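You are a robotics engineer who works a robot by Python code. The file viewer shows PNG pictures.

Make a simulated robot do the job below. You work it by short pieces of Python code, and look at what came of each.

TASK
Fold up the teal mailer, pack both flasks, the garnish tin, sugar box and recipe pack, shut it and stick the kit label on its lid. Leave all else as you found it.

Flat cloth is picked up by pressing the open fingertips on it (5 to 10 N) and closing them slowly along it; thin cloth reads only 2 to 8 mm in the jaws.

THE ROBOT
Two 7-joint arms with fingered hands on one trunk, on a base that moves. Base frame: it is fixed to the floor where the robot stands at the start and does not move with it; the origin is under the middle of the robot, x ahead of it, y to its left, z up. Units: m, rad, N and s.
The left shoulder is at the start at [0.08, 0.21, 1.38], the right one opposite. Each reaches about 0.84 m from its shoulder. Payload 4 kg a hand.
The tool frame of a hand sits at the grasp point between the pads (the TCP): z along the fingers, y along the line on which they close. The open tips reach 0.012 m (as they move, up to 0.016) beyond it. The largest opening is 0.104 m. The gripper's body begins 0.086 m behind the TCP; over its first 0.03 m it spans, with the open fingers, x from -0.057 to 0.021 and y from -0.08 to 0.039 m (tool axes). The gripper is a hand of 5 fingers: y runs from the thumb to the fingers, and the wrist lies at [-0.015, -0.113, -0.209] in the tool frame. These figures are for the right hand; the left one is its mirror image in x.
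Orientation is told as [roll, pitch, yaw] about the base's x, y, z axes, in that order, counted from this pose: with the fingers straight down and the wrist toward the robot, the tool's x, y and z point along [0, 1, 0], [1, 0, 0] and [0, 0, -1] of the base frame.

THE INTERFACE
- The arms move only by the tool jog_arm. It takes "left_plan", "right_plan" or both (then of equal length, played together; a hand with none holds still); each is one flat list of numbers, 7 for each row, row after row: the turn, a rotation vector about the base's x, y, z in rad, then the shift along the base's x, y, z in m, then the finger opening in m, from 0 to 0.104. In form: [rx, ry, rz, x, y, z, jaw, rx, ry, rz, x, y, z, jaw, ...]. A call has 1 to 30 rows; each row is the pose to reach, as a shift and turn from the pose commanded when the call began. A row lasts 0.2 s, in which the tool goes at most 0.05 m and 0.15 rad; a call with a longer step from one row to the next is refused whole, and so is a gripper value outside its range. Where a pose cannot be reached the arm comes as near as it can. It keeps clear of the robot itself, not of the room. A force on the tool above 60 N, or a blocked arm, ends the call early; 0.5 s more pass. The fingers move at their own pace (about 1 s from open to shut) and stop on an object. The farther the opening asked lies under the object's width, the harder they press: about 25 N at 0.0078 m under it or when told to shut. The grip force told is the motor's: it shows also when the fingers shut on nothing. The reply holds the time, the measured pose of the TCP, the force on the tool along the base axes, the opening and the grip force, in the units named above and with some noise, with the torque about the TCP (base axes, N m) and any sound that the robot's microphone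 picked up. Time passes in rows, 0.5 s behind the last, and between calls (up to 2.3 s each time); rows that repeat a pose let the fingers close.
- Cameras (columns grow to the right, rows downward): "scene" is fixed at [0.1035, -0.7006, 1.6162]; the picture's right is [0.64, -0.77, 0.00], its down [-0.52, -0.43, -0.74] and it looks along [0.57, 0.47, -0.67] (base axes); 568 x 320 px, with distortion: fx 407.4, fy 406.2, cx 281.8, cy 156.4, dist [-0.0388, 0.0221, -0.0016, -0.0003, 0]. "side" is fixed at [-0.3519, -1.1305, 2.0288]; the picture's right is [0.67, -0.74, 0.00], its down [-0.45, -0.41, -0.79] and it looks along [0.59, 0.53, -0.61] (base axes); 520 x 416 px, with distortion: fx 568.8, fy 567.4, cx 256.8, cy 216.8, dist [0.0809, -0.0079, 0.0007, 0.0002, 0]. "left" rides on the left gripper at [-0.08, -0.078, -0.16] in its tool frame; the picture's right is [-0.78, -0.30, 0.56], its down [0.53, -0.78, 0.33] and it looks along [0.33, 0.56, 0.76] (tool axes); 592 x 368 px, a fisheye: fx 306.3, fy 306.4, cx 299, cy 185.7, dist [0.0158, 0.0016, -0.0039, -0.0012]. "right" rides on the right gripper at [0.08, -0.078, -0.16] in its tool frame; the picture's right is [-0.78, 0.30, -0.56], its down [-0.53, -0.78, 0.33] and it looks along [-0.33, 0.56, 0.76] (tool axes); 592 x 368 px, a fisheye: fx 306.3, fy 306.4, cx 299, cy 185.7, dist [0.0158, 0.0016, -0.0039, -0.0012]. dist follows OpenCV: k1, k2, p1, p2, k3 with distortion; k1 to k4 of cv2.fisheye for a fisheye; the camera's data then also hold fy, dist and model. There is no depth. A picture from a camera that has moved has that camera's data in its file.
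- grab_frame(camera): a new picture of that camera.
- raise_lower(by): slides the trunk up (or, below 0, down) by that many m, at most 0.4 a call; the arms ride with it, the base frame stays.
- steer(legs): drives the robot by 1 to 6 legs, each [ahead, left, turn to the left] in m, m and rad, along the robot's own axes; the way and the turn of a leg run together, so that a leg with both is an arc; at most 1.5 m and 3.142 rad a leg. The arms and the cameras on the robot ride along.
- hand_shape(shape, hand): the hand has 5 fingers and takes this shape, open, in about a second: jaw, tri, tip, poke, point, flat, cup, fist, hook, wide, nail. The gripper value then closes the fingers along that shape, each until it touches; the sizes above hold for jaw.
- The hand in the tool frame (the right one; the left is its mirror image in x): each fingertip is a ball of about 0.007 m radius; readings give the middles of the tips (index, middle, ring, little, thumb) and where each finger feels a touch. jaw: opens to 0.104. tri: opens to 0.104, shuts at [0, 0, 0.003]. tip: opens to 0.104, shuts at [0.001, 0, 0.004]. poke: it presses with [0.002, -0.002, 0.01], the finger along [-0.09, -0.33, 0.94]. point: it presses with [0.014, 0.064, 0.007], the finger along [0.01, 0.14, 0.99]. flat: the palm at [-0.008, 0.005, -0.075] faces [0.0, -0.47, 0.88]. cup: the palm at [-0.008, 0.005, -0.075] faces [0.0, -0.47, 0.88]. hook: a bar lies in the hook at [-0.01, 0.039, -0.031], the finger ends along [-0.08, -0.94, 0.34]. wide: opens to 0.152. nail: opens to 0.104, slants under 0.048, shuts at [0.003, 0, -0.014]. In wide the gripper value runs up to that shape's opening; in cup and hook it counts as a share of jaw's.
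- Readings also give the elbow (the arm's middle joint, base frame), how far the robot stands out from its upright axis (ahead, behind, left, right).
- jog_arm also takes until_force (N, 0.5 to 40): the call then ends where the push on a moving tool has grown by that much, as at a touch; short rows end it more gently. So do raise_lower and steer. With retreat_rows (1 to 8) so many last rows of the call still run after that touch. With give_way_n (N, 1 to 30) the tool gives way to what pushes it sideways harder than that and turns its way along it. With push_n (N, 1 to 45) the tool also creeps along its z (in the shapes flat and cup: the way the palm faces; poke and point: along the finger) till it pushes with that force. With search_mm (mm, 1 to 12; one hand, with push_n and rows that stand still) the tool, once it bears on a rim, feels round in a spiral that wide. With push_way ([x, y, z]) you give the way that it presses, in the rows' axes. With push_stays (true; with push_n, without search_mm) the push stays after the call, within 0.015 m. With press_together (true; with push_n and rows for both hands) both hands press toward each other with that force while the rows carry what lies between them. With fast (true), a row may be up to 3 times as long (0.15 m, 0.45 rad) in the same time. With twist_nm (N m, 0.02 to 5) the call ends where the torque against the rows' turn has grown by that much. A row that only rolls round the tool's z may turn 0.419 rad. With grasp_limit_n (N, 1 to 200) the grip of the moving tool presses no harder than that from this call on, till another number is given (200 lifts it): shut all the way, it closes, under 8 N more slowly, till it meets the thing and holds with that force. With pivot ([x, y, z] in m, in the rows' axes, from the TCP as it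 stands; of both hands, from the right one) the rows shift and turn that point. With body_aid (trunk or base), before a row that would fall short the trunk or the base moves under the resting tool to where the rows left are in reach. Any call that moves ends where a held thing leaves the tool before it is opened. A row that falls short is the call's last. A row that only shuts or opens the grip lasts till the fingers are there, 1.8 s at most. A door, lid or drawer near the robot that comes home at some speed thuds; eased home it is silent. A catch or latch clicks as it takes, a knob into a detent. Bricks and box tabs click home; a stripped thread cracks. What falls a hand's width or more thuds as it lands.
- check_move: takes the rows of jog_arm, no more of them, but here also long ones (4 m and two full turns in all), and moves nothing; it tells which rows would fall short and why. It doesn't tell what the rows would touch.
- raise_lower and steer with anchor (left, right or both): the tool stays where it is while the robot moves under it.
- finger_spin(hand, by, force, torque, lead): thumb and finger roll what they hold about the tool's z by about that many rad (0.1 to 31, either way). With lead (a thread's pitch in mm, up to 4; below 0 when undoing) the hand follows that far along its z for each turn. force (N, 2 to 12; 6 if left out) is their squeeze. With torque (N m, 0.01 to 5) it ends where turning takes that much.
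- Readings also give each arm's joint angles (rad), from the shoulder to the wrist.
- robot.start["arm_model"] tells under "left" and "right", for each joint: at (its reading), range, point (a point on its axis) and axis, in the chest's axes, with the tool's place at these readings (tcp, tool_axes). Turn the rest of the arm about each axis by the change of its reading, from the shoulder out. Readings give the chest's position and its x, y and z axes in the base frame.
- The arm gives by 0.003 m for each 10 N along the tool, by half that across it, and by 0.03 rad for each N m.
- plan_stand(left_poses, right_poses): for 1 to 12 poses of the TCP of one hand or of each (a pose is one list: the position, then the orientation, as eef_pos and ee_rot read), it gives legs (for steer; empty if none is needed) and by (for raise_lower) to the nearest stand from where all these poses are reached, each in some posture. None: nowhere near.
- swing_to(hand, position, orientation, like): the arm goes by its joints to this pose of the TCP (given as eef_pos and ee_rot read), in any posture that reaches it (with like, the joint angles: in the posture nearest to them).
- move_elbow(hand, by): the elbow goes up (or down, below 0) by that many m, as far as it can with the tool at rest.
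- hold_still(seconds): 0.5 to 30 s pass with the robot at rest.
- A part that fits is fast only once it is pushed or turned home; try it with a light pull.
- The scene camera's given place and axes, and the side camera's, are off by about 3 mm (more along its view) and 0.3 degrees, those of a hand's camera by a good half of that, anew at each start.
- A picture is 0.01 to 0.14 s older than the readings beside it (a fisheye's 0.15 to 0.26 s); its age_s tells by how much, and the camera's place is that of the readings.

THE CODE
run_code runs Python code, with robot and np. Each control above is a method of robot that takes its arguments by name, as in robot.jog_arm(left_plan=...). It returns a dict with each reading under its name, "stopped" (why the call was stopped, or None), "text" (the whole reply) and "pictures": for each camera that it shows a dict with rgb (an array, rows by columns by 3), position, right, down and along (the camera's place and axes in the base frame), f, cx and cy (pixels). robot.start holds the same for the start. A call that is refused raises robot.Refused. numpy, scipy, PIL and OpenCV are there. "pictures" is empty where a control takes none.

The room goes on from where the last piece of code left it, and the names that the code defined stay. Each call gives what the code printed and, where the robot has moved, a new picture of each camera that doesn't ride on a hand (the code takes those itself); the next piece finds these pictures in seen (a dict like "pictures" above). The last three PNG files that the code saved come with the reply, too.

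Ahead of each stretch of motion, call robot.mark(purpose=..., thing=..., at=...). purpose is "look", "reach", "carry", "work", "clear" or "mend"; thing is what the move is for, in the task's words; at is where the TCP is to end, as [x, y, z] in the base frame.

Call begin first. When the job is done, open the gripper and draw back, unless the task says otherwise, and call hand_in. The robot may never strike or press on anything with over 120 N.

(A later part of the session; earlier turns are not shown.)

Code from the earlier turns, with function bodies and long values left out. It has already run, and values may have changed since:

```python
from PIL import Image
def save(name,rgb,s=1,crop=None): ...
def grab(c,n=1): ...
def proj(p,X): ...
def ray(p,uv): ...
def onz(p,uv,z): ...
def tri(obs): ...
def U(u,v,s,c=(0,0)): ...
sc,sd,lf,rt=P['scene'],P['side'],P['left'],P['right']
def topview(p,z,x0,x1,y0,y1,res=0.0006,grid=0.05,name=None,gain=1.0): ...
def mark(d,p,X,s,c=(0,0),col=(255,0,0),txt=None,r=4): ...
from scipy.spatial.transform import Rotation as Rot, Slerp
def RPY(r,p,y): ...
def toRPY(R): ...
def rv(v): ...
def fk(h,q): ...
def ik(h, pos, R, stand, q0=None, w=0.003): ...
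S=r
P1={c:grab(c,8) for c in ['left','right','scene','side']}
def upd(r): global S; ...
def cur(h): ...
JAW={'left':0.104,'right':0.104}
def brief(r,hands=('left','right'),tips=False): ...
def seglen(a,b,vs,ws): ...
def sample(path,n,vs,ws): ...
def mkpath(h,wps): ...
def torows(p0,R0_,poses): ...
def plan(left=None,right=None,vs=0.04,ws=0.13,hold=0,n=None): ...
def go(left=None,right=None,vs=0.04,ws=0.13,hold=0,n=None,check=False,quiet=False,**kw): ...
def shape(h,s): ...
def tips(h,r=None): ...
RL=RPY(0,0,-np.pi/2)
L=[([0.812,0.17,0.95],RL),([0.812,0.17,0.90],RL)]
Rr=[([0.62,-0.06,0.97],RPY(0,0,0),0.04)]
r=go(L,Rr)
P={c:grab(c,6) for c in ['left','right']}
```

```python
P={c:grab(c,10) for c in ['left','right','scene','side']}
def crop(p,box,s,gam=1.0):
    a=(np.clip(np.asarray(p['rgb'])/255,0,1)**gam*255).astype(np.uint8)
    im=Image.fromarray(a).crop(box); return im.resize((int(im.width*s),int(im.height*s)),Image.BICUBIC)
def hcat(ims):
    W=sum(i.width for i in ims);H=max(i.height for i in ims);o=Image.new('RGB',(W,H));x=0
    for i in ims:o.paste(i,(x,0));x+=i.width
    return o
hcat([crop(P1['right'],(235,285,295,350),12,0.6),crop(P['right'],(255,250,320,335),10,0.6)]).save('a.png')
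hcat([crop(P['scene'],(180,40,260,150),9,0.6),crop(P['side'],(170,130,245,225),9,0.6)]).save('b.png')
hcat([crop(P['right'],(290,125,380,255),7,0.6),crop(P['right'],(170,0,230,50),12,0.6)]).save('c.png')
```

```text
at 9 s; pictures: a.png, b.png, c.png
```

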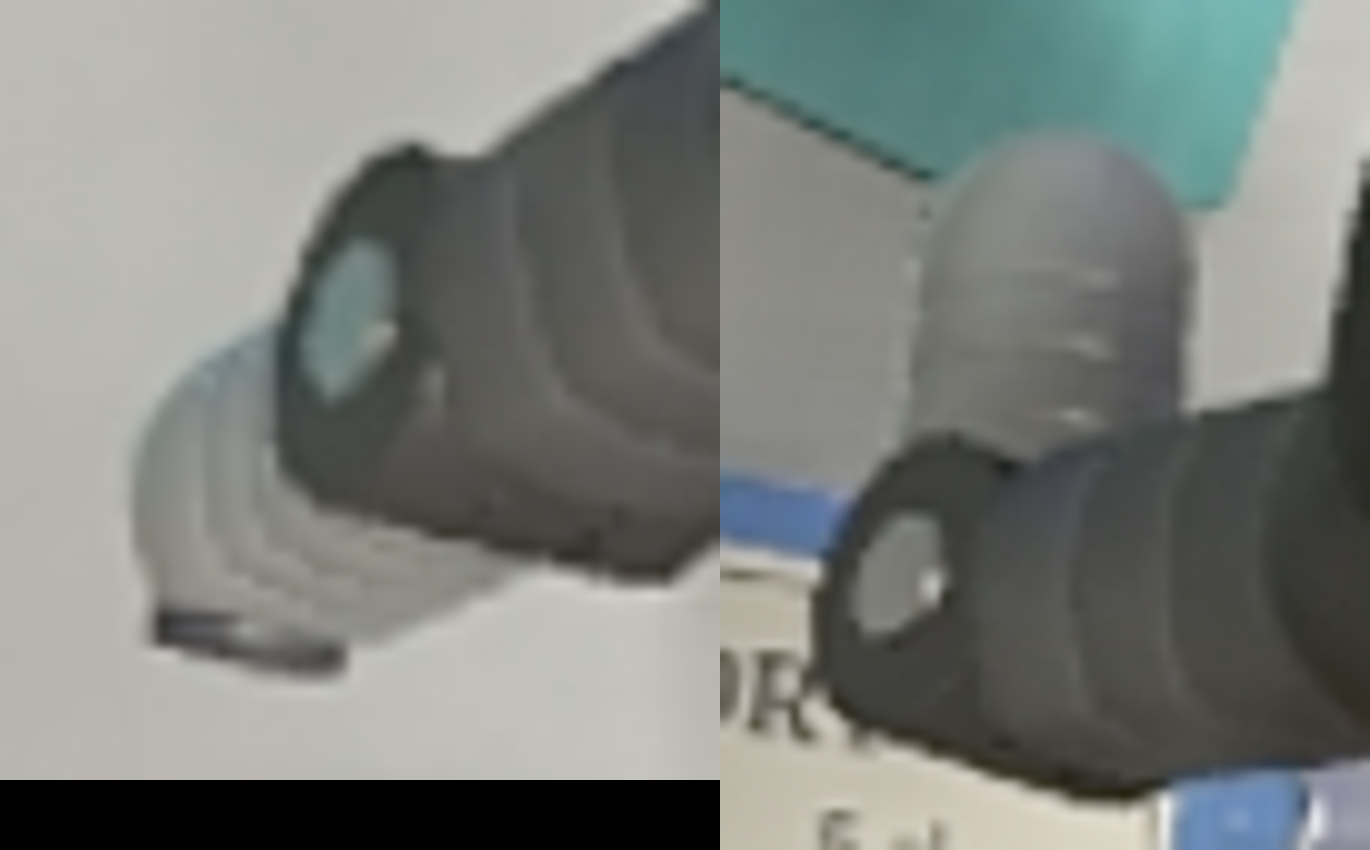

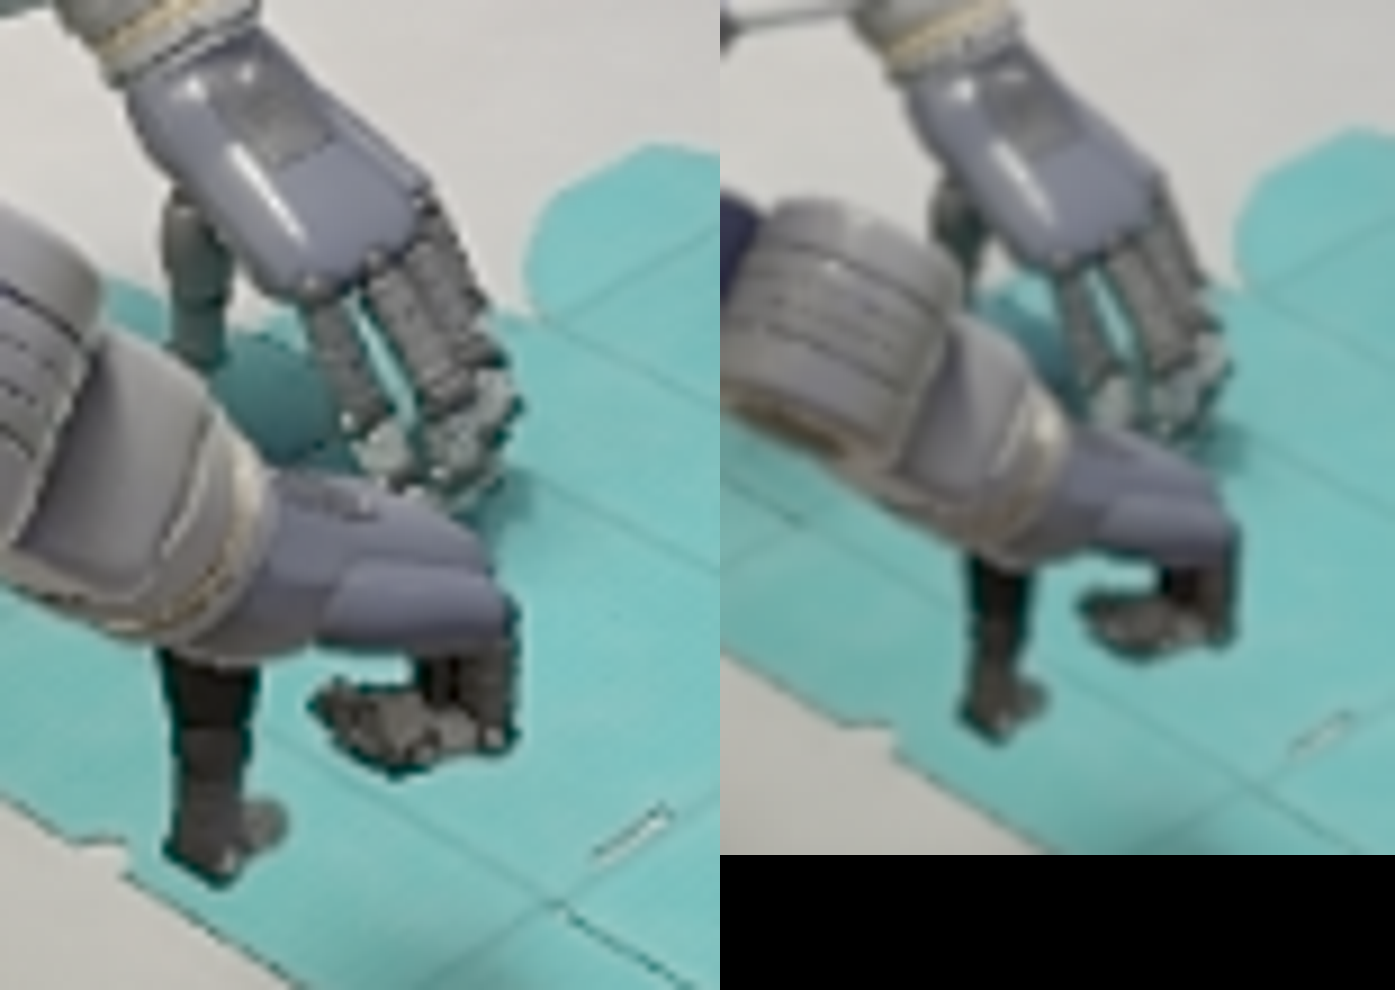

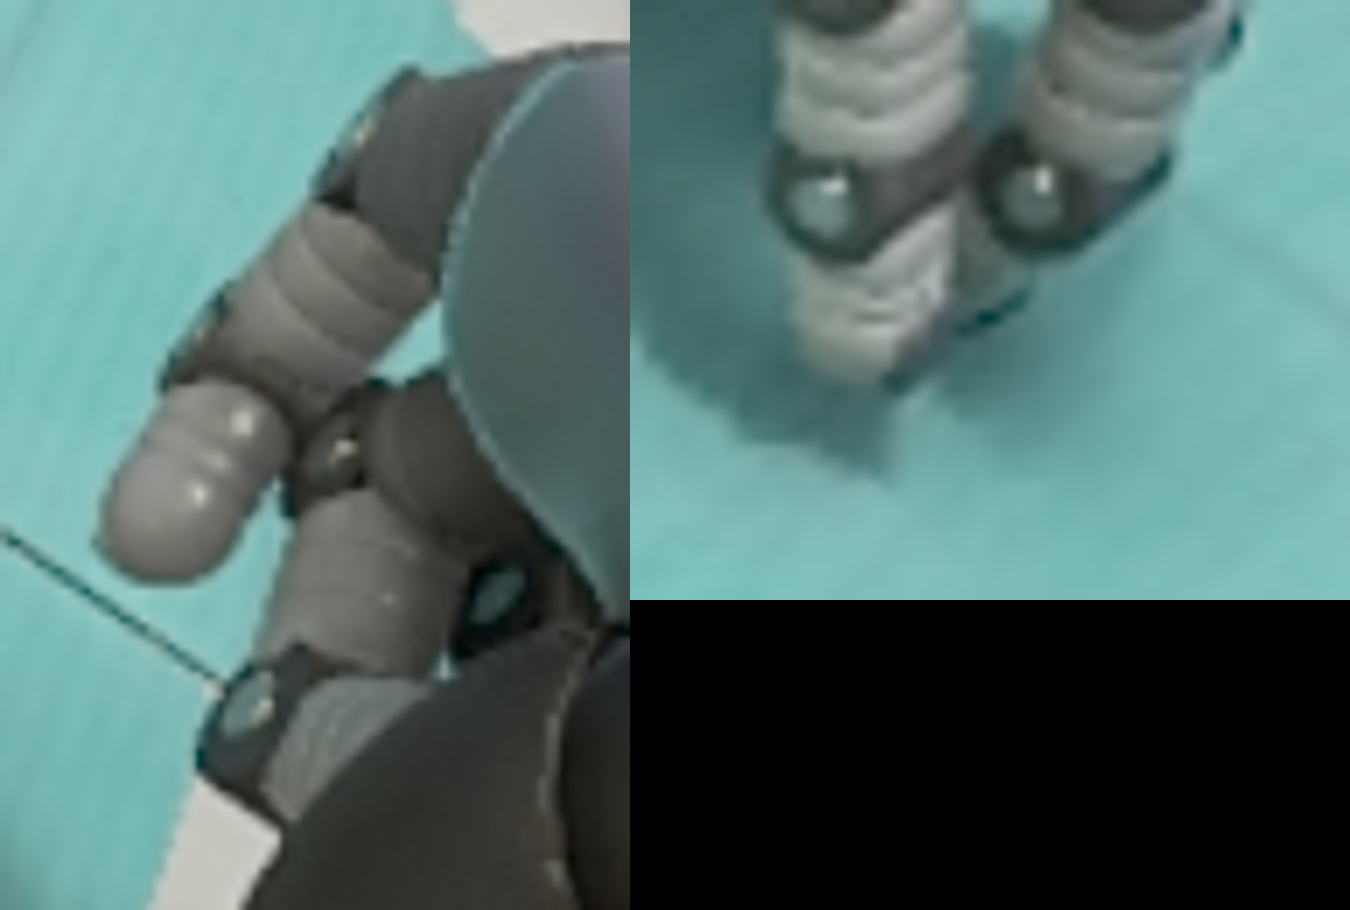

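```python
def toolplane(p,h,uv,x0,r=None):
    r=r or S
    pos=np.array(r[h+'_eef_pos']);R=RPY(*r[h+'_ee_rot'])
    o=R.T@(p['position']-pos); v=ray(p,uv)[0]@R
    t=(x0-o[0])/v[0]; return o+t*v
for nm,uv,x0 in [('thumb IP cap',(272.6,306.7),0.009),('thumb tip',(287.7,276.5),0.0013),('idx DIP cap',(318.8,172),0.009),('idx PIP cap',(341.6,143),0.011),('idx tip',(313.8,198),0.001)]:
    print(nm,toolplane(P['right'],'right',uv,x0))
def rel(h,ds,dR=None,jaw=None):
    o=[]
    for i,d in enumerate(ds): o+=[0,0,0]+list(d)+[JAW[h] if jaw is None else jaw]
    return [float(x) for x in o]
robot.mark(purpose="work",thing="teal mailer",at=[0.79,0.27,0.888])
r=upd(robot.jog_arm(left_plan=rel('left',[[0,0,-0.006],[0,0,-0.009]]+[[0,0,-0.009]]*5),push_n=8,push_stays=True)); brief(r,('left',),True)
```

```text
thumb IP cap [ 0.009  -0.0461 -0.021 ]
thumb tip [ 0.0013 -0.0241 -0.011 ]
idx DIP cap [ 0.009   0.0449 -0.0197]
idx PIP cap [ 0.011   0.0575 -0.0405]
idx tip [ 0.001   0.0329 -0.0093]
t 10.3 stopped: None
  left [0.8125 0.1702 0.8932] rot [ 0.003 -0.018 -1.57 ] F [-1.9  2.6  9.5] T [-0.5  -0.07 -0.03] op 0.1038 g 0.1 q [-0.09  0.3  -0.24  1.25  0.71 -1.35 -1.34]
    tips [[-0.0055, 0.0581, 0.0031], [0.0113, 0.0593, 0.0035], [0.0281, 0.0596, 0.0003], [0.0432, 0.0575, -0.0189], [-0.0003, -0.059, 0.0024]]
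  > left_mean force: [-1.12, 1.9, 9.16]
  > left_still pressing with: 8
  > left_touch: [-, [0.0089, 0.0609, 0.0116], -, -, [0.0001, -0.06, 0.0088]]
  > right_mean force: [-0.04, -0.02, -0.05]
  > left joints allow a turn about the tool's z of: [2.094, -4.014]
at 10 s; pictures: scene, side
```

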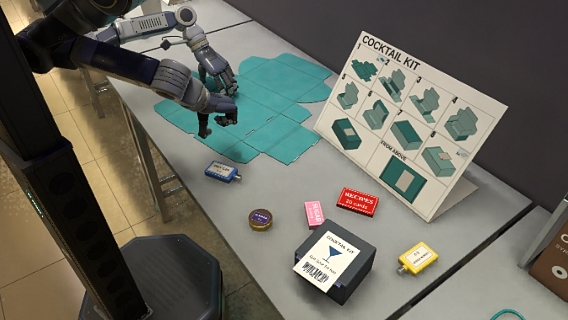

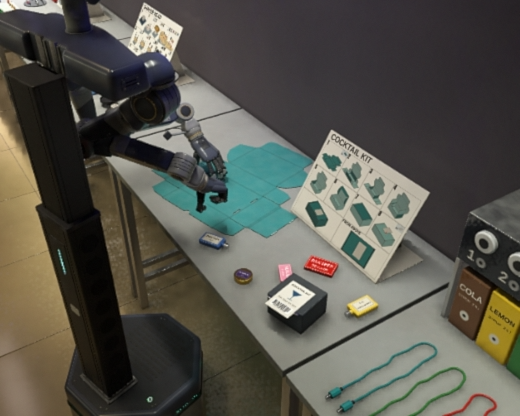

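```python
def ease(n): 
    t=np.arange(1,n+1)/n; return (1-np.cos(np.pi*t))/2
robot.mark(purpose="carry",thing="teal mailer",at=[0.792,0.27,0.893])
ds=[np.array([-0.02,0.10,0])*s for s in ease(8)]
r=upd(robot.jog_arm(left_plan=rel('left',ds),push_n=8,push_stays=True)); brief(r,('left',),True)
robot.mark(purpose="reach",thing="mailer front wall",at=[0.622,0.115,0.905])
r=go(right=[([0.622,0.115,0.905],RPY(0,0,0),0.04)]); brief(r,('left',))
P={c:grab(c,6) for c in ['left','right']}
topview(P['right'],0.883,0.55,0.95,0.0,0.45,res=0.0004,name='t1.png')
save('left.png',P['left']['rgb'],2)
save('right.png',P['right']['rgb'],2)
```

```text
t 12.4 stopped: None
  left [0.7931 0.2692 0.8917] rot [ 0.007 -0.021 -1.57 ] F [ 0.5 -2.5  8. ] T [-0.39 -0.05  0.02] op 0.1 g 0.0 q [ 0.12  0.18 -0.14  1.38  0.69 -1.55 -1.57]
    tips [[-0.0055, 0.0581, 0.0031], [0.0113, 0.0593, 0.0035], [0.0281, 0.0596, 0.0003], [0.0432, 0.0575, -0.0189], [-0.0003, -0.0603, 0.001]]
  > left_still pressing with: 8
  > left_touch: [-, [0.0139, 0.0623, 0.011], -, -, [0.0002, -0.0598, 0.0074]]
  > left joints allow a turn about the tool's z of: [2.269, -3.316]
t 13.3 stopped: None
  right [0.6202 0.0014 0.9469] rot [0.    0.002 0.003] F [ 0.6 -0.7  0.3] T [ 0.03 -0.01 -0.01] op 0.0413 g 0.0 q [ 1.25 -1.15 -0.2   2.23  0.54 -0.9  -1.49]
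  > left_still pressing with: 8
  > left_touch: [-, [0.013, 0.0618, 0.0109], -, -, [0.0007, -0.0618, 0.0085]]
  > right hand out of reach, approached as far as the arm can: row 2 (row 2: the arm would meet the robot's body; short by 0.009 m and 0.0 rad)
  > right joints allow a turn about the tool's z of: [0.0, 0.0]
t 13.3 stopped: None
  left [0.7929 0.2697 0.8917] rot [ 0.007 -0.022 -1.575] F [ 0.3 -2.   7.7] T [-0.48 -0.15 -0.02] op 0.1014 g 0.0 q [ 0.12  0.18 -0.14  1.38  0.7  -1.55 -1.57]
  > left_still pressing with: 8
  > left_touch: [-, [0.013, 0.0618, 0.0109], -, -, [0.0007, -0.0618, 0.0085]]
  > right hand out of reach, approached as far as the arm can: row 2 (row 2: the arm would meet the robot's body; short by 0.009 m and 0.0 rad)
  > right joints allow a turn about the tool's z of: [0.0, 0.0]
at 13 s; pictures: scene, side, t1.png, left.png, right.png
```

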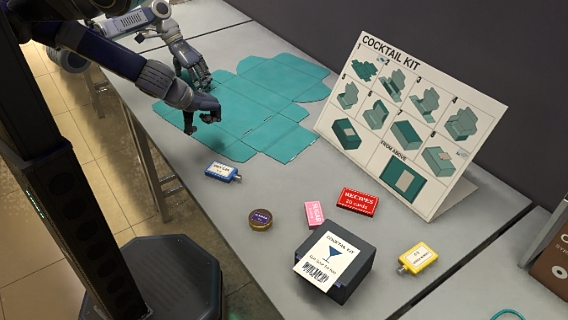

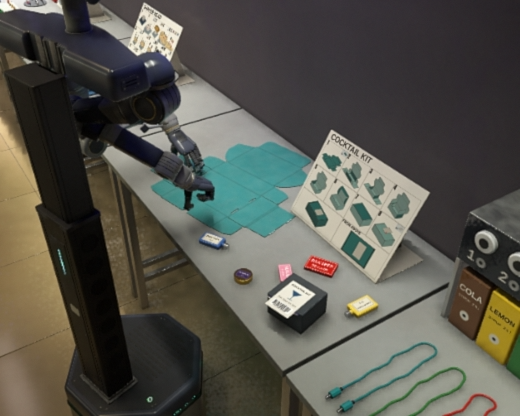

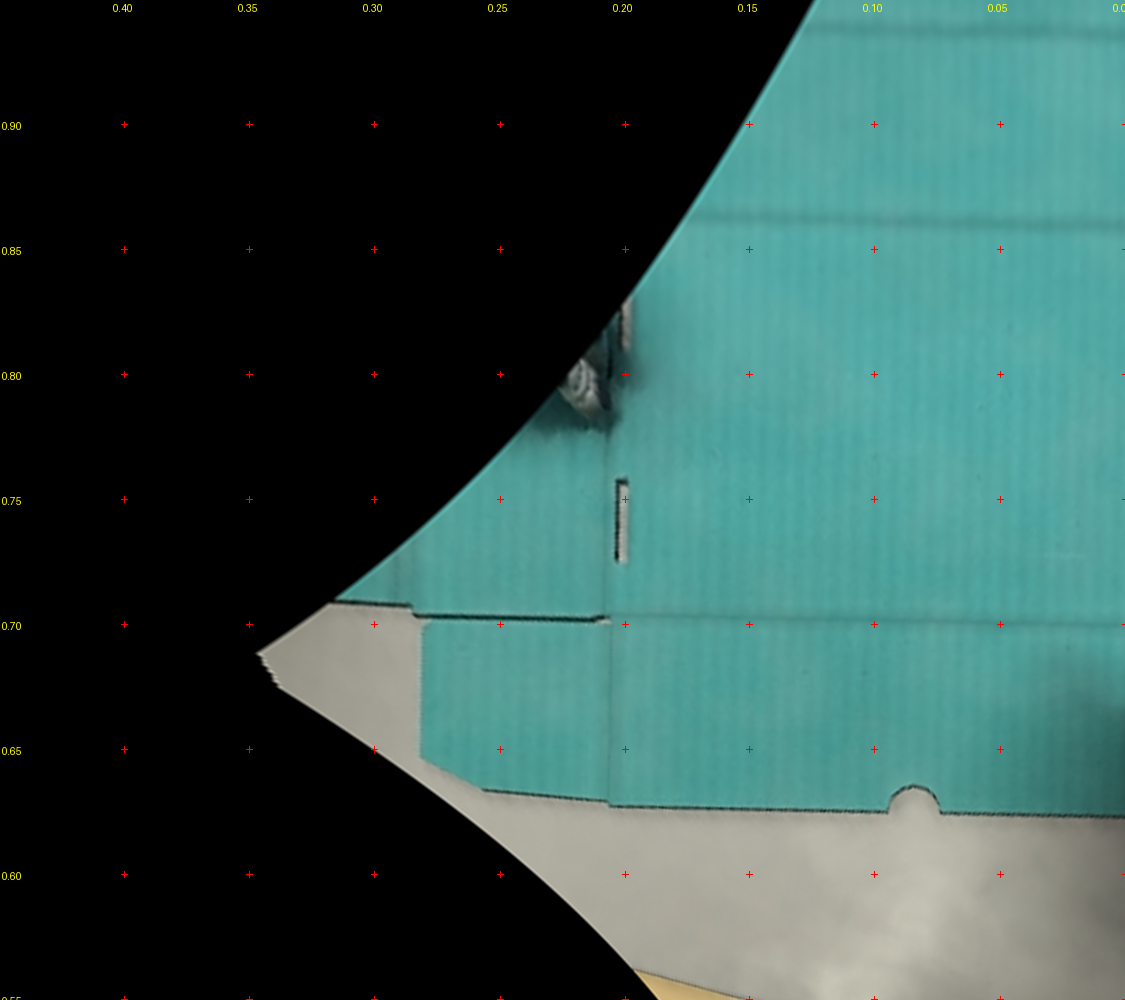

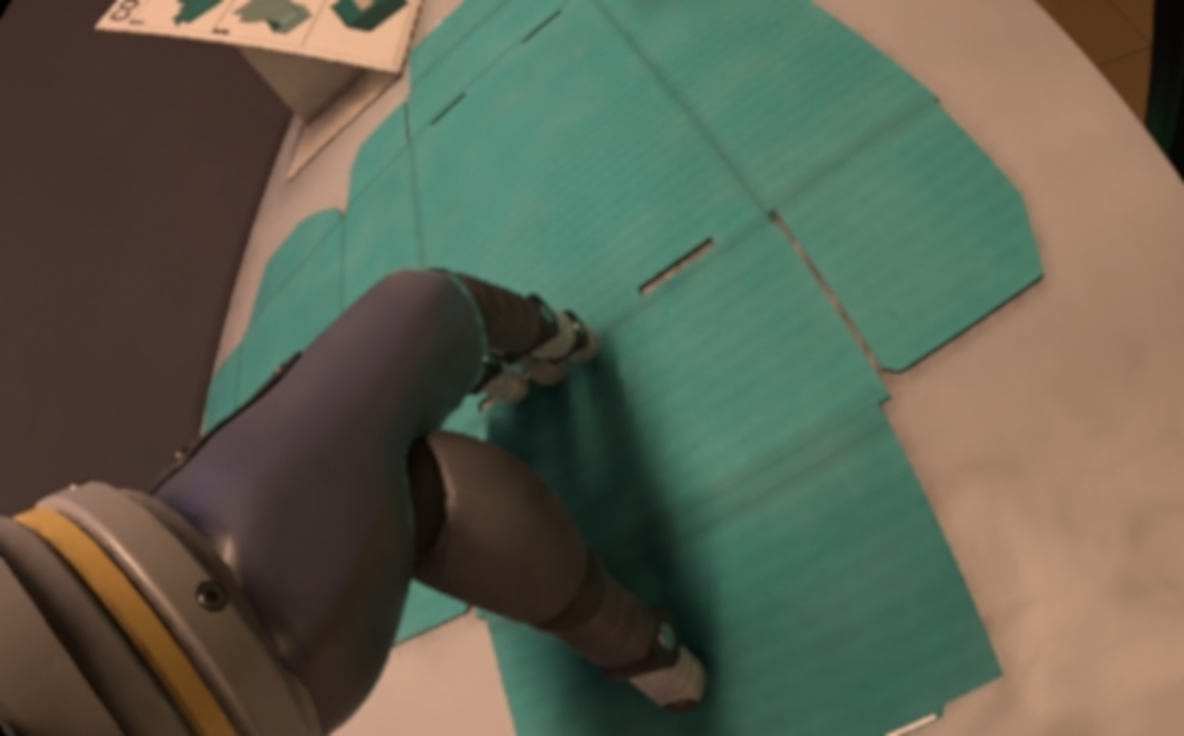

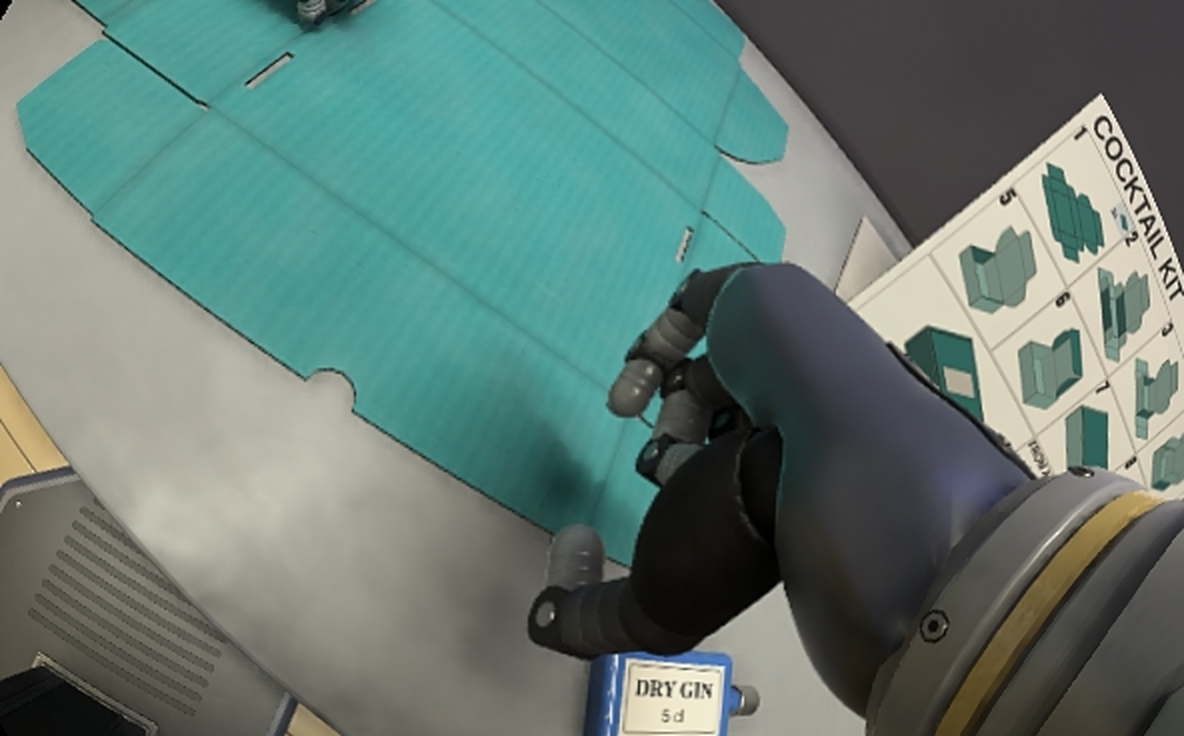

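```python
print(S['right_elbow'],S['left_elbow'])
robot.mark(purpose="mend",thing="right elbow clear of the column",at=[0.62,0.001,0.947])
r=upd(robot.move_elbow(hand='right',by=-0.08)); brief(r,('right',)); print(S['right_elbow'])
go(right=[([0.622,0.115,0.905],RPY(0,0,0),0.04)],check=True)
go(right=[([0.64,0.03,0.905],RPY(0,0,0),0.04)],check=True)
```

```text
[0.3816, 0.2277, 1.2763] [0.5034, 0.3901, 1.0813]
t 14.1 stopped: None
  right [0.6204 0.0009 0.947 ] rot [0.002 0.002 0.003] F [-0.4  0.1 -0.2] T [-0.01 -0.02  0.01] op 0.0413 g 0.1 q [ 1.25 -1.15 -0.2   2.23  0.54 -0.9  -1.49]
  > left_still pressing with: 8
  > left_touch: [-, [0.0145, 0.0619, 0.0106], -, -, [0.0003, -0.0595, 0.0085]]
  > right hand out of reach, approached as far as the arm can: row 1
[0.382, 0.2257, 1.2791]
4 rows: right hand would fall short: row 1, 2, 3, 4 (row 1: the arm would meet the robot's body; short by 0.03 m and 0.0 rad; another posture of the arm reaches the last pose; with body_aid the robot looks for a place from which the rows are in reach)
right fingertips at the last pose, as now bent (base frame): [[0.648, 0.116, 0.919], [0.617, 0.107, 0.952], [0.614, 0.091, 0.961], [0.613, 0.08, 0.967], [0.593, 0.116, 0.92]]
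2 rows: every row is in reach
right fingertips at the last pose, as now bent (base frame): [[0.666, 0.031, 0.919], [0.635, 0.022, 0.952], [0.632, 0.006, 0.961], [0.631, -0.005, 0.967], [0.611, 0.031, 0.92]]
at 14 s; pictures: scene, side
```

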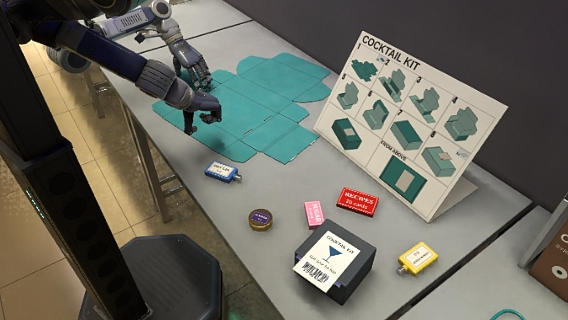

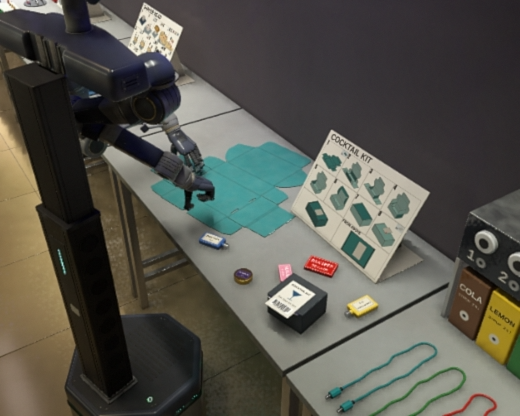

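```python
def stand():
    c=S['chest position']; ax=np.array(S['chest axes']); hd=np.arctan2(ax[0][1],ax[0][0])
    return (c[0]-0.0033,c[1],hd,c[2])
def fkb(h,q):
    a,B,pts,_=fk(h,q); C=np.array(S['chest axes']).T; o=np.array(S['chest position'])
    return C@a+o,C@B,[C@p+o for p in pts]
qa=np.array(S['right_joint angles'])
for tgt,like in [([0.64,0.06,0.95],[-0.3,-0.5,-0.3,2.0,-0.6,-1.0,0.8]),([0.64,0.06,0.95],[-0.6,-0.5,0.0,2.0,-0.6,-1.0,1.0])]:
    qb,e,er,el=ik('right',tgt,RPY(0,0,0),stand(),np.array(like)); print(qb,e,er,el)
    for t in np.linspace(0,1,9):
        a,B,pts=fkb('right',qa+(qb-qa)*t); print('  ',a.round(3),toRPY(B).round(2),pts[3].round(2))
```

```text
[-0.3771 -0.7211 -0.2515  2.1767 -0.5841 -0.9571  0.7399] 1.4778306838810216e-05 8.732853807318386e-05 [ 0.2744 -0.1186  1.1687]
   [0.618 0.001 0.948] [-0. -0.  0.] [0.38 0.23 1.28]
   [0.6   0.014 0.937] [0.05 0.09 0.05] [0.33 0.2  1.26]
   [0.585 0.019 0.93 ] [0.07 0.17 0.07] [0.29 0.16 1.25]
   [0.577 0.018 0.925] [0.06 0.23 0.08] [0.26 0.12 1.23]
   [0.577 0.015 0.922] [0.02 0.26 0.06] [0.24 0.07 1.22]
   [0.585 0.014 0.923] [-0.02  0.25  0.04] [0.23 0.02 1.21]
   [0.601 0.02  0.927] [-0.05  0.2   0.02] [ 0.24 -0.03  1.19]
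   [0.62  0.034 0.936] [-0.04  0.11  0.01] [ 0.25 -0.08  1.18]
   [0.64 0.06 0.95] [-0.  0. -0.] [ 0.27 -0.12  1.17]
[-0.6825 -0.6835 -0.1228  2.1767 -0.5834 -1.0677  0.9369] 1.1391485126933859e-05 1.4847518357677074e-05 [ 0.313  -0.1667  1.1613]
   [0.618 0.001 0.948] [-0. -0.  0.] [0.38 0.23 1.28]
   [0.593 0.017 0.936] [0.07 0.11 0.07] [0.32 0.2  1.26]
   [0.572 0.02  0.927] [0.09 0.21 0.1 ] [0.27 0.15 1.24]
   [0.56  0.015 0.921] [0.07 0.28 0.11] [0.24 0.09 1.23]
   [0.56  0.008 0.918] [0.02 0.32 0.09] [0.23 0.03 1.21]
   [0.571 0.004 0.919] [-0.04  0.3   0.06] [ 0.23 -0.03  1.2 ]
   [0.592 0.009 0.924] [-0.07  0.24  0.03] [ 0.25 -0.08  1.19]
   [0.617 0.027 0.934] [-0.07  0.13  0.01] [ 0.27 -0.13  1.17]
   [0.64 0.06 0.95] [ 0.  0. -0.] [ 0.31 -0.17  1.16]
at 14 s; pictures: none, as the robot has not moved
```

```python
RLh=RPY(0,-0.03,-np.pi/2-0.02)
RN=RPY(0,-0.13,-0.02)
p,_=cur('left')
L=[(p+[0,0,0.012],RLh),([0.802,0.19,0.905],RLh),([0.802,0.182,0.897],RLh)]
Rr=[([0.636,0.035,0.90],RN,0.04),([0.636,0.035,0.886],RN,0.04)]
go(L,Rr,check=True)
go(right=Rr+[([0.68,0.035,0.93],RN),([0.78,0.035,0.93],RN)],check=True)
robot.mark(purpose="reach",thing="mailer base and front wall edge",at=[0.636,0.035,0.886])
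r=go(L,Rr,vs=0.025)
r=upd(robot.jog_arm(left_plan=rel('left',[[0,0,-0.003]]*4),push_n=10,push_stays=True,push_way=[0,0,-1])); brief(r,('left',),True)
r=upd(robot.jog_arm(right_plan=rel('right',[[0,0,-0.003]]*5),push_n=3,push_way=[0,0,-1])); brief(r,('right',),True)
P={c:grab(c,6) for c in ['left','right']}
topview(P['right'],0.883,0.55,0.9,-0.08,0.3,res=0.0004,name='t1.png')
save('left.png',P['left']['rgb'],2)
save('right.png',P['right']['rgb'],2)
```

```text
3 rows: right hand would fall short: row 1, 2, 3 (row 1: the arm would meet the robot's body; short by 0.025 m and 0.052 rad; another posture of the arm reaches the last pose; with body_aid the robot looks for a place from which the rows are in reach)
left fingertips at the last pose, as now bent (base frame): [[0.794, 0.127, 0.891], [0.811, 0.125, 0.89], [0.828, 0.124, 0.894], [0.843, 0.127, 0.913], [0.802, 0.245, 0.89]]
right fingertips at the last pose, as now bent (base frame): [[0.66, 0.036, 0.904], [0.625, 0.027, 0.932], [0.62, 0.011, 0.941], [0.618, 0.0, 0.947], [0.605, 0.037, 0.898]]
6 rows: right hand would fall short: row 1, 2, 3 (row 1: the arm would meet the robot's body; short by 0.039 m and 0.087 rad; another posture of the arm reaches the last pose; with body_aid the robot looks for a place from which the rows are in reach)
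right fingertips at the last pose, as now bent (base frame): [[0.804, 0.036, 0.948], [0.769, 0.027, 0.976], [0.764, 0.011, 0.985], [0.762, 0.0, 0.991], [0.749, 0.037, 0.942]]
t 14.7 stopped: stopped in row 1 (right hand): the arm was blocked (arm near the robot's body); the commanded pose is now the measured one
  left [0.7952 0.2665 0.8942] rot [ 0.009 -0.03  -1.576] F [-0.4 -0.9  3.8] T [-0.22 -0.02 -0.02] op 0.0986 g 0.1 q [ 0.12  0.19 -0.14  1.38  0.7  -1.55 -1.58]
  right [0.6205 0.0025 0.9473] rot [0.    0.002 0.003] F [ 0.1  0.8 -0.1] T [ 0.03  0.   -0.02] op 0.0413 g 0.0 q [ 1.25 -1.15 -0.2   2.23  0.54 -0.9  -1.49]
  > left_touch: [-, [0.008, 0.0585, 0.0132], -, -, [-0.0012, -0.0592, 0.0089]]
  > right hand out of reach, approached as far as the arm can: row 1 (row 1: the arm would meet the robot's body; short by 0.015 m and 0.035 rad)
  > left joints allow a turn about the tool's z of: [2.094, -3.316]
  > right joints allow a turn about the tool's z of: [0.0, 0.0]
  > stops so far: 1
  > stopped in row 1 (right hand): the arm was blocked (arm near the robot's body); the commanded pose is now the measured one
t 15.3 stopped: stopped in row 1 (right hand): the arm was blocked (arm near the robot's body); the commanded pose is now the measured one
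  left [0.7955 0.2664 0.8942] rot [ 0.008 -0.033 -1.575] F [0.4 0.4 0.6] T [ 0.05 -0.01  0.  ] op 0.1029 g 0.0 q [ 0.12  0.19 -0.14  1.38  0.7  -1.55 -1.58]
    tips [[-0.0055, 0.0581, 0.0031], [0.0107, 0.0563, 0.0047], [0.0281, 0.0596, 0.0003], [0.0432, 0.0575, -0.0189], [-0.0005, -0.0572, 0.0017]]
  > left_touch: [-, -, -, -, [-0.0007, -0.0586, 0.0092]]
  > left joints allow a turn about the tool's z of: [2.094, -3.316]
  > stops so far: 2
  > stopped in row 1 (right hand): the arm was blocked (arm near the robot's body); the commanded pose is now the measured one
t 16.0 stopped: stopped in row 2 (right hand): the arm was blocked (arm near the robot's body); the commanded pose is now the measured one
  right [0.621  0.0025 0.9471] rot [0.    0.002 0.003] F [ 0.3 -0.5  0.6] T [-0.01  0.02 -0.02] op 0.0413 g 0.0 q [ 1.25 -1.15 -0.2   2.23  0.54 -0.9  -1.49]
    tips [[0.001, 0.0279, -0.014], [-0.0085, -0.004, -0.0465], [-0.0251, -0.0071, -0.0559], [-0.0358, -0.0089, -0.062], [0.0013, -0.0287, -0.0155]]
  > left_touch: [-, -, -, -, [-0.0003, -0.06, 0.009]]
  > right joints allow a turn about the tool's z of: [0.0, 0.0]
  > stops so far: 3
  > stopped in row 2 (right hand): the arm was blocked (arm near the robot's body); the commanded pose is now the measured one
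at 16 s; pictures: scene, side, t1.png, left.png, right.png
```

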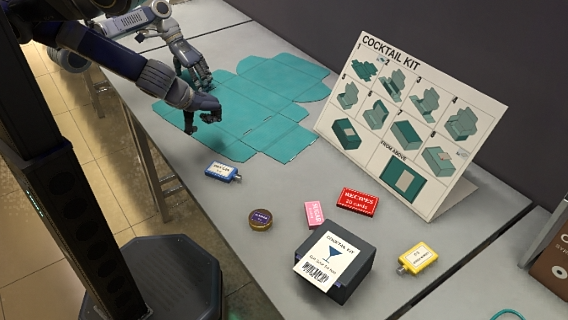

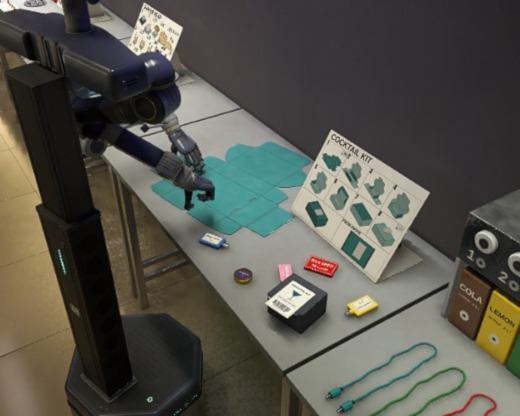

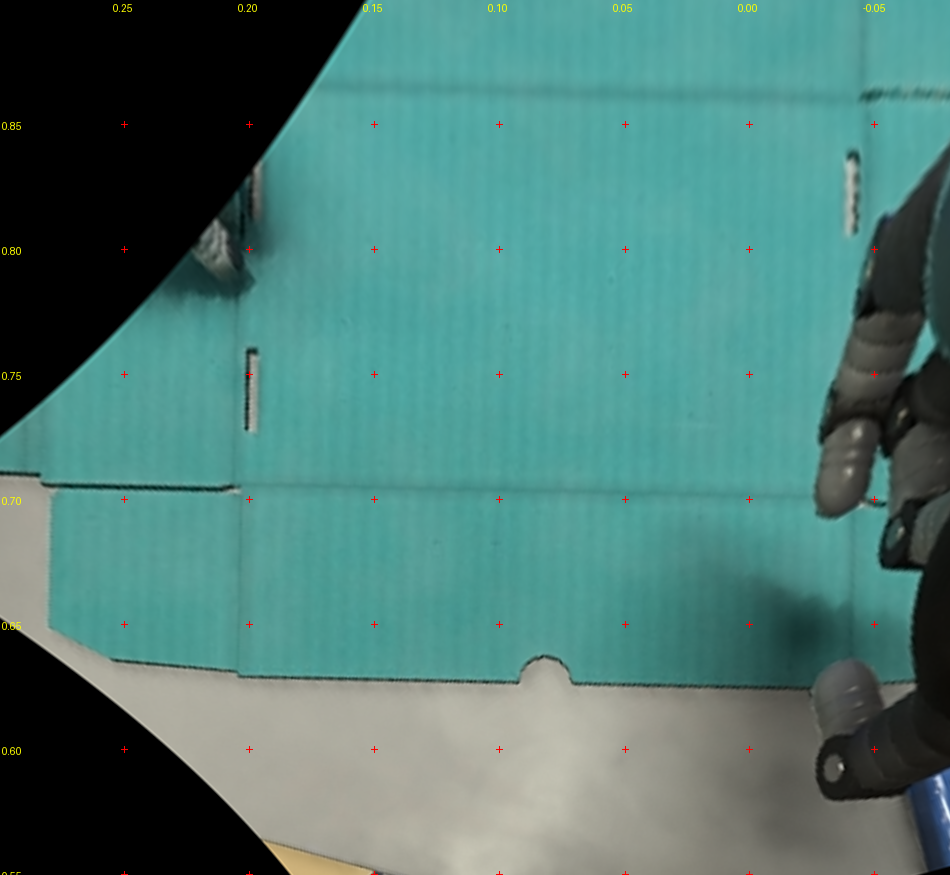

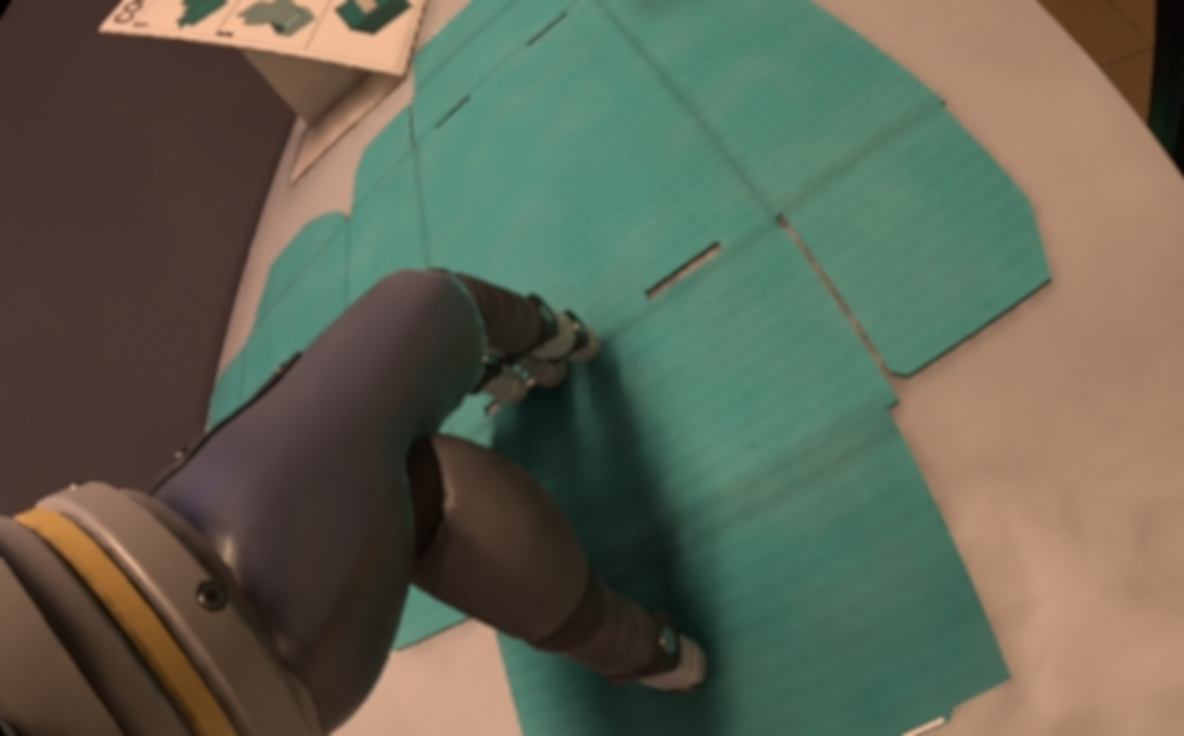

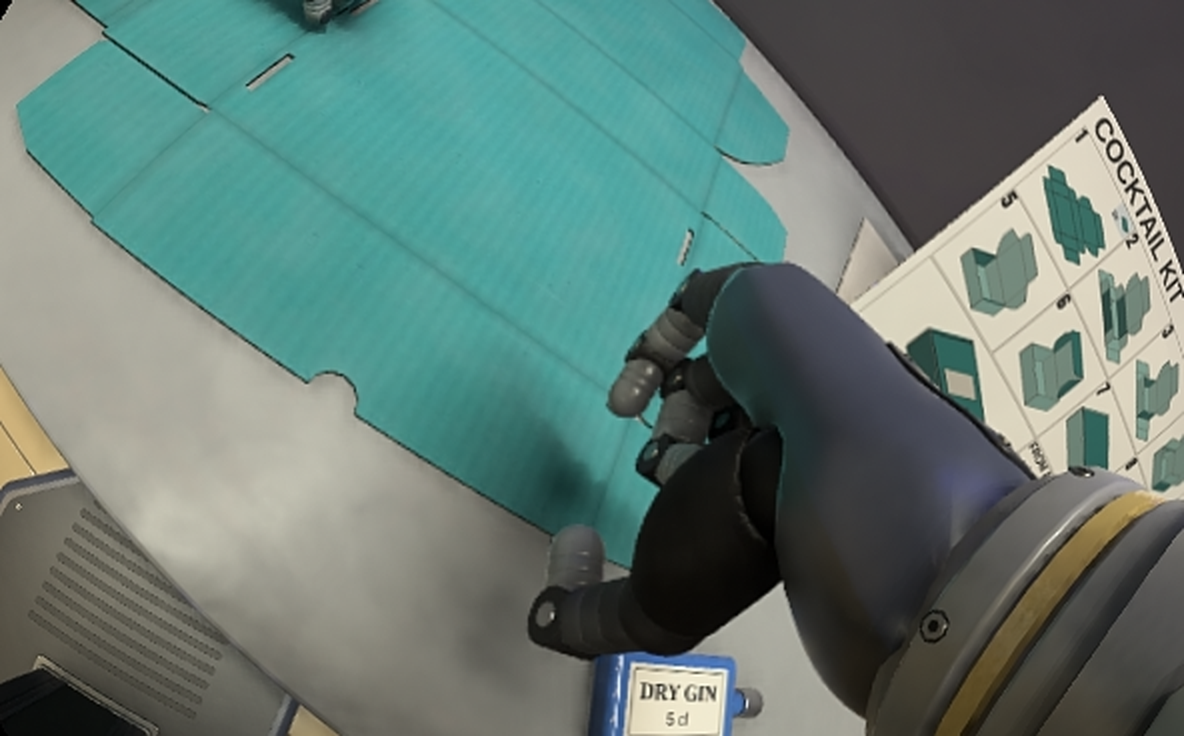

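```python
class Halt(Exception): pass
def mv(left=None,right=None,ok_stop=False,**kw):
    ck={k:kw[k] for k in ('vs','ws','n') if k in kw}
    paths,poses=plan(left,right,**ck)
    N=len(next(iter(poses.values()))); st=max(1,int(np.ceil(N/30))); idx=list(range(N-1,-1,-st))[::-1]
    c=robot.check_move(**{h+'_plan':torows(paths[h][0][0],paths[h][0][1],[poses[h][i] for i in idx]) for h in poses})
    if 'every row is in reach' not in c['text']: raise Halt(c['text'])
    r=go(left,right,**kw)
    if (r['stopped'] and not ok_stop) or 'out of reach' in r['text']: raise Halt(str(r['stopped']))
    return r
print('card TL',tri([(sc,U(1090,93,3)),(P1['right'],U(773,58,2))]))
print('card BL',tri([(sc,U(941,388,3)),(P1['right'],U(459,338,2))]))
RH=RPY(0,0.2,0)
for w in [[([0.70,-0.01,0.96],RPY(0,0,0))],[([0.70,-0.01,0.96],RPY(0,0,0)),([1.0,-0.06,0.95],RH),([1.062,-0.068,0.90],RH),([1.062,-0.068,0.885],RH)]]:
    go(right=w,check=True)
```

```text
card TL (array([ 1.0156, -0.2203,  1.1425]), [0.0021, 0.0021])
card BL (array([ 0.8712, -0.1814,  0.8837]), [0.0004, 0.0004])
3 rows: every row is in reach
right fingertips at the last pose, as now bent (base frame): [[0.726, -0.011, 0.975], [0.695, -0.021, 1.008], [0.692, -0.037, 1.017], [0.691, -0.048, 1.023], [0.671, -0.011, 0.976]]
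13 rows: right hand would fall short: row 7, 8, 9, 10, 11, 12, 13 (row 7: joint 1 at its end (1 is at the shoulder); short by 0.034 m and 0.017 rad; another posture of the arm reaches the last pose; with body_aid the robot looks for a place from which the rows are in reach)
right fingertips at the last pose, as now bent (base frame): [[1.09, -0.069, 0.894], [1.066, -0.079, 0.933], [1.065, -0.095, 0.942], [1.065, -0.106, 0.948], [1.036, -0.069, 0.906]]
at 16 s; pictures: scene, side
```

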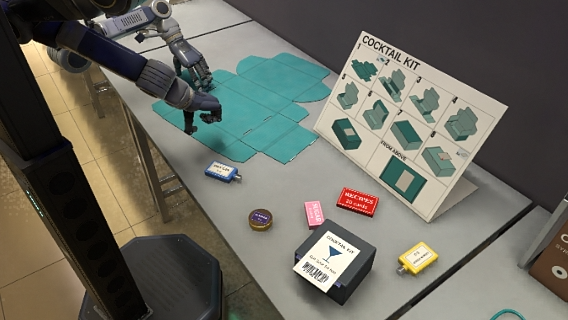

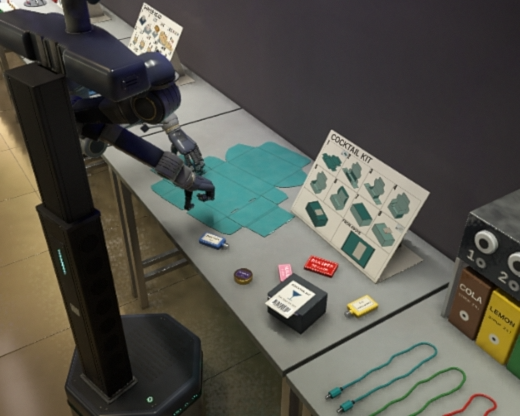

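```python
p,_=cur('left')
L=[(p+[0,0,0.012],RLh),([0.762,0.205,0.906],RLh),([0.762,0.198,0.897],RLh)]
robot.mark(purpose="reach",thing="mailer lid flap, for the back wall",at=[0.80,-0.04,0.98])
r=mv(L,[([0.70,-0.01,0.96],RPY(0,0,0)),([0.80,-0.04,0.98],RPY(0,0.05,0))])
print(S['right_elbow'])
r=upd(robot.move_elbow(hand='right',by=-0.25)); brief(r,('right',)); print(S['right_elbow'])
go(right=[([1.0,-0.06,0.95],RH),([1.062,-0.068,0.90],RH),([1.062,-0.068,0.885],RH)],check=True)
```

```text
t 17.6 stopped: None
  left [0.7593 0.1999 0.8975] rot [ 0.002 -0.034 -1.592] F [ 0.  -0.4  0.7] T [ 0.03 -0.01  0.04] op 0.0998 g 0.0 q [-0.    0.11 -0.23  1.48  0.69 -1.44 -1.4 ]
  right [ 0.7979 -0.0397  0.9805] rot [-0.001  0.054 -0.001] F [0.6 0.5 0.1] T [ 0.02 -0.03 -0.02] op 0.0413 g 0.1 q [ 1.7  -0.61 -1.15  2.   -0.17 -1.25 -0.74]
  > left joints allow a turn about the tool's z of: [2.443, -3.142]
  > right joints allow a turn about the tool's z of: [1.571, -0.524]
  > stops so far: 3
[0.4799, 0.1438, 1.1422]
t 18.8 stopped: None
  right [ 0.7992 -0.0401  0.9809] rot [ 0.     0.051 -0.001] F [-0.5  0.3 -0.4] T [ 0.02 -0.01 -0.02] op 0.0413 g 0.1 q [ 1.22 -0.25 -0.97  2.   -0.03 -1.28 -0.31]
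  > right hand out of reach, approached as far as the arm can: row 1
  > stops so far: 3
[0.4266, 0.0383, 1.0919]
8 rows: every row is in reach
right fingertips at the last pose, as now bent (base frame): [[1.091, -0.069, 0.893], [1.067, -0.079, 0.932], [1.066, -0.095, 0.941], [1.066, -0.106, 0.947], [1.037, -0.069, 0.905]]
at 19 s; pictures: scene, side
```

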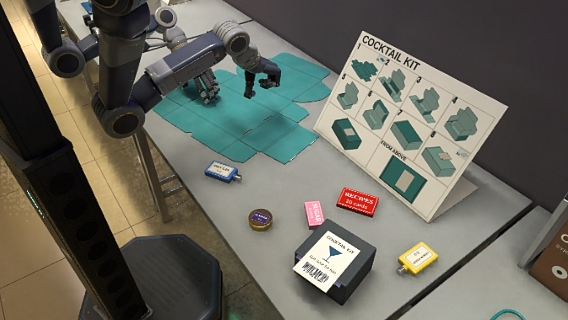

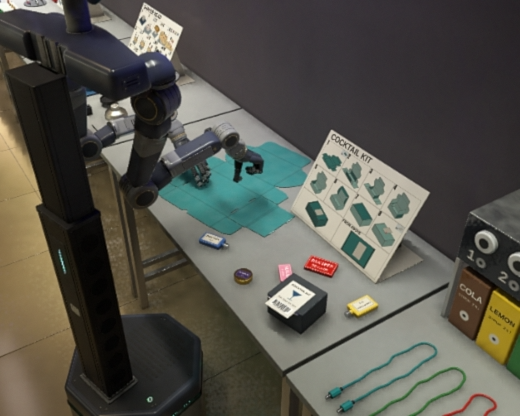

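```python
robot.mark(purpose="work",thing="teal mailer",at=[0.76,0.2,0.891])
r=upd(robot.jog_arm(left_plan=rel('left',[[0,0,-0.003]]*6),push_n=8,push_stays=True,push_way=[0,0,-1])); brief(r,('left',),True)
P={c:grab(c,4) for c in ['right']}
topview(P['right'],0.883,0.6,1.2,-0.25,0.35,res=0.0005,name='t1.png')
```

```text
t 20.3 stopped: None
  left [0.7607 0.1998 0.8927] rot [ 0.004 -0.034 -1.592] F [-0.1  0.6  7.2] T [ 0.01 -0.02  0.03] op 0.097 g 0.1 q [-0.01  0.11 -0.23  1.45  0.7  -1.43 -1.42]
    tips [[-0.0055, 0.0581, 0.0031], [0.0114, 0.0604, 0.0035], [0.0281, 0.0596, 0.0003], [0.0432, 0.0575, -0.0189], [-0.0004, -0.0608, 0.0013]]
  > left_mean force: [-0.08, 0.9, 8.37]
  > left_still pressing with: 8
  > left_touch: [-, [0.0086, 0.0621, 0.0105], -, -, [-0.0014, -0.0626, 0.0068]]
  > right_mean force: [-0.05, 0.05, 0.11]
  > left joints allow a turn about the tool's z of: [2.443, -3.142]
  > stops so far: 3
at 20 s; pictures: scene, side, t1.png
```

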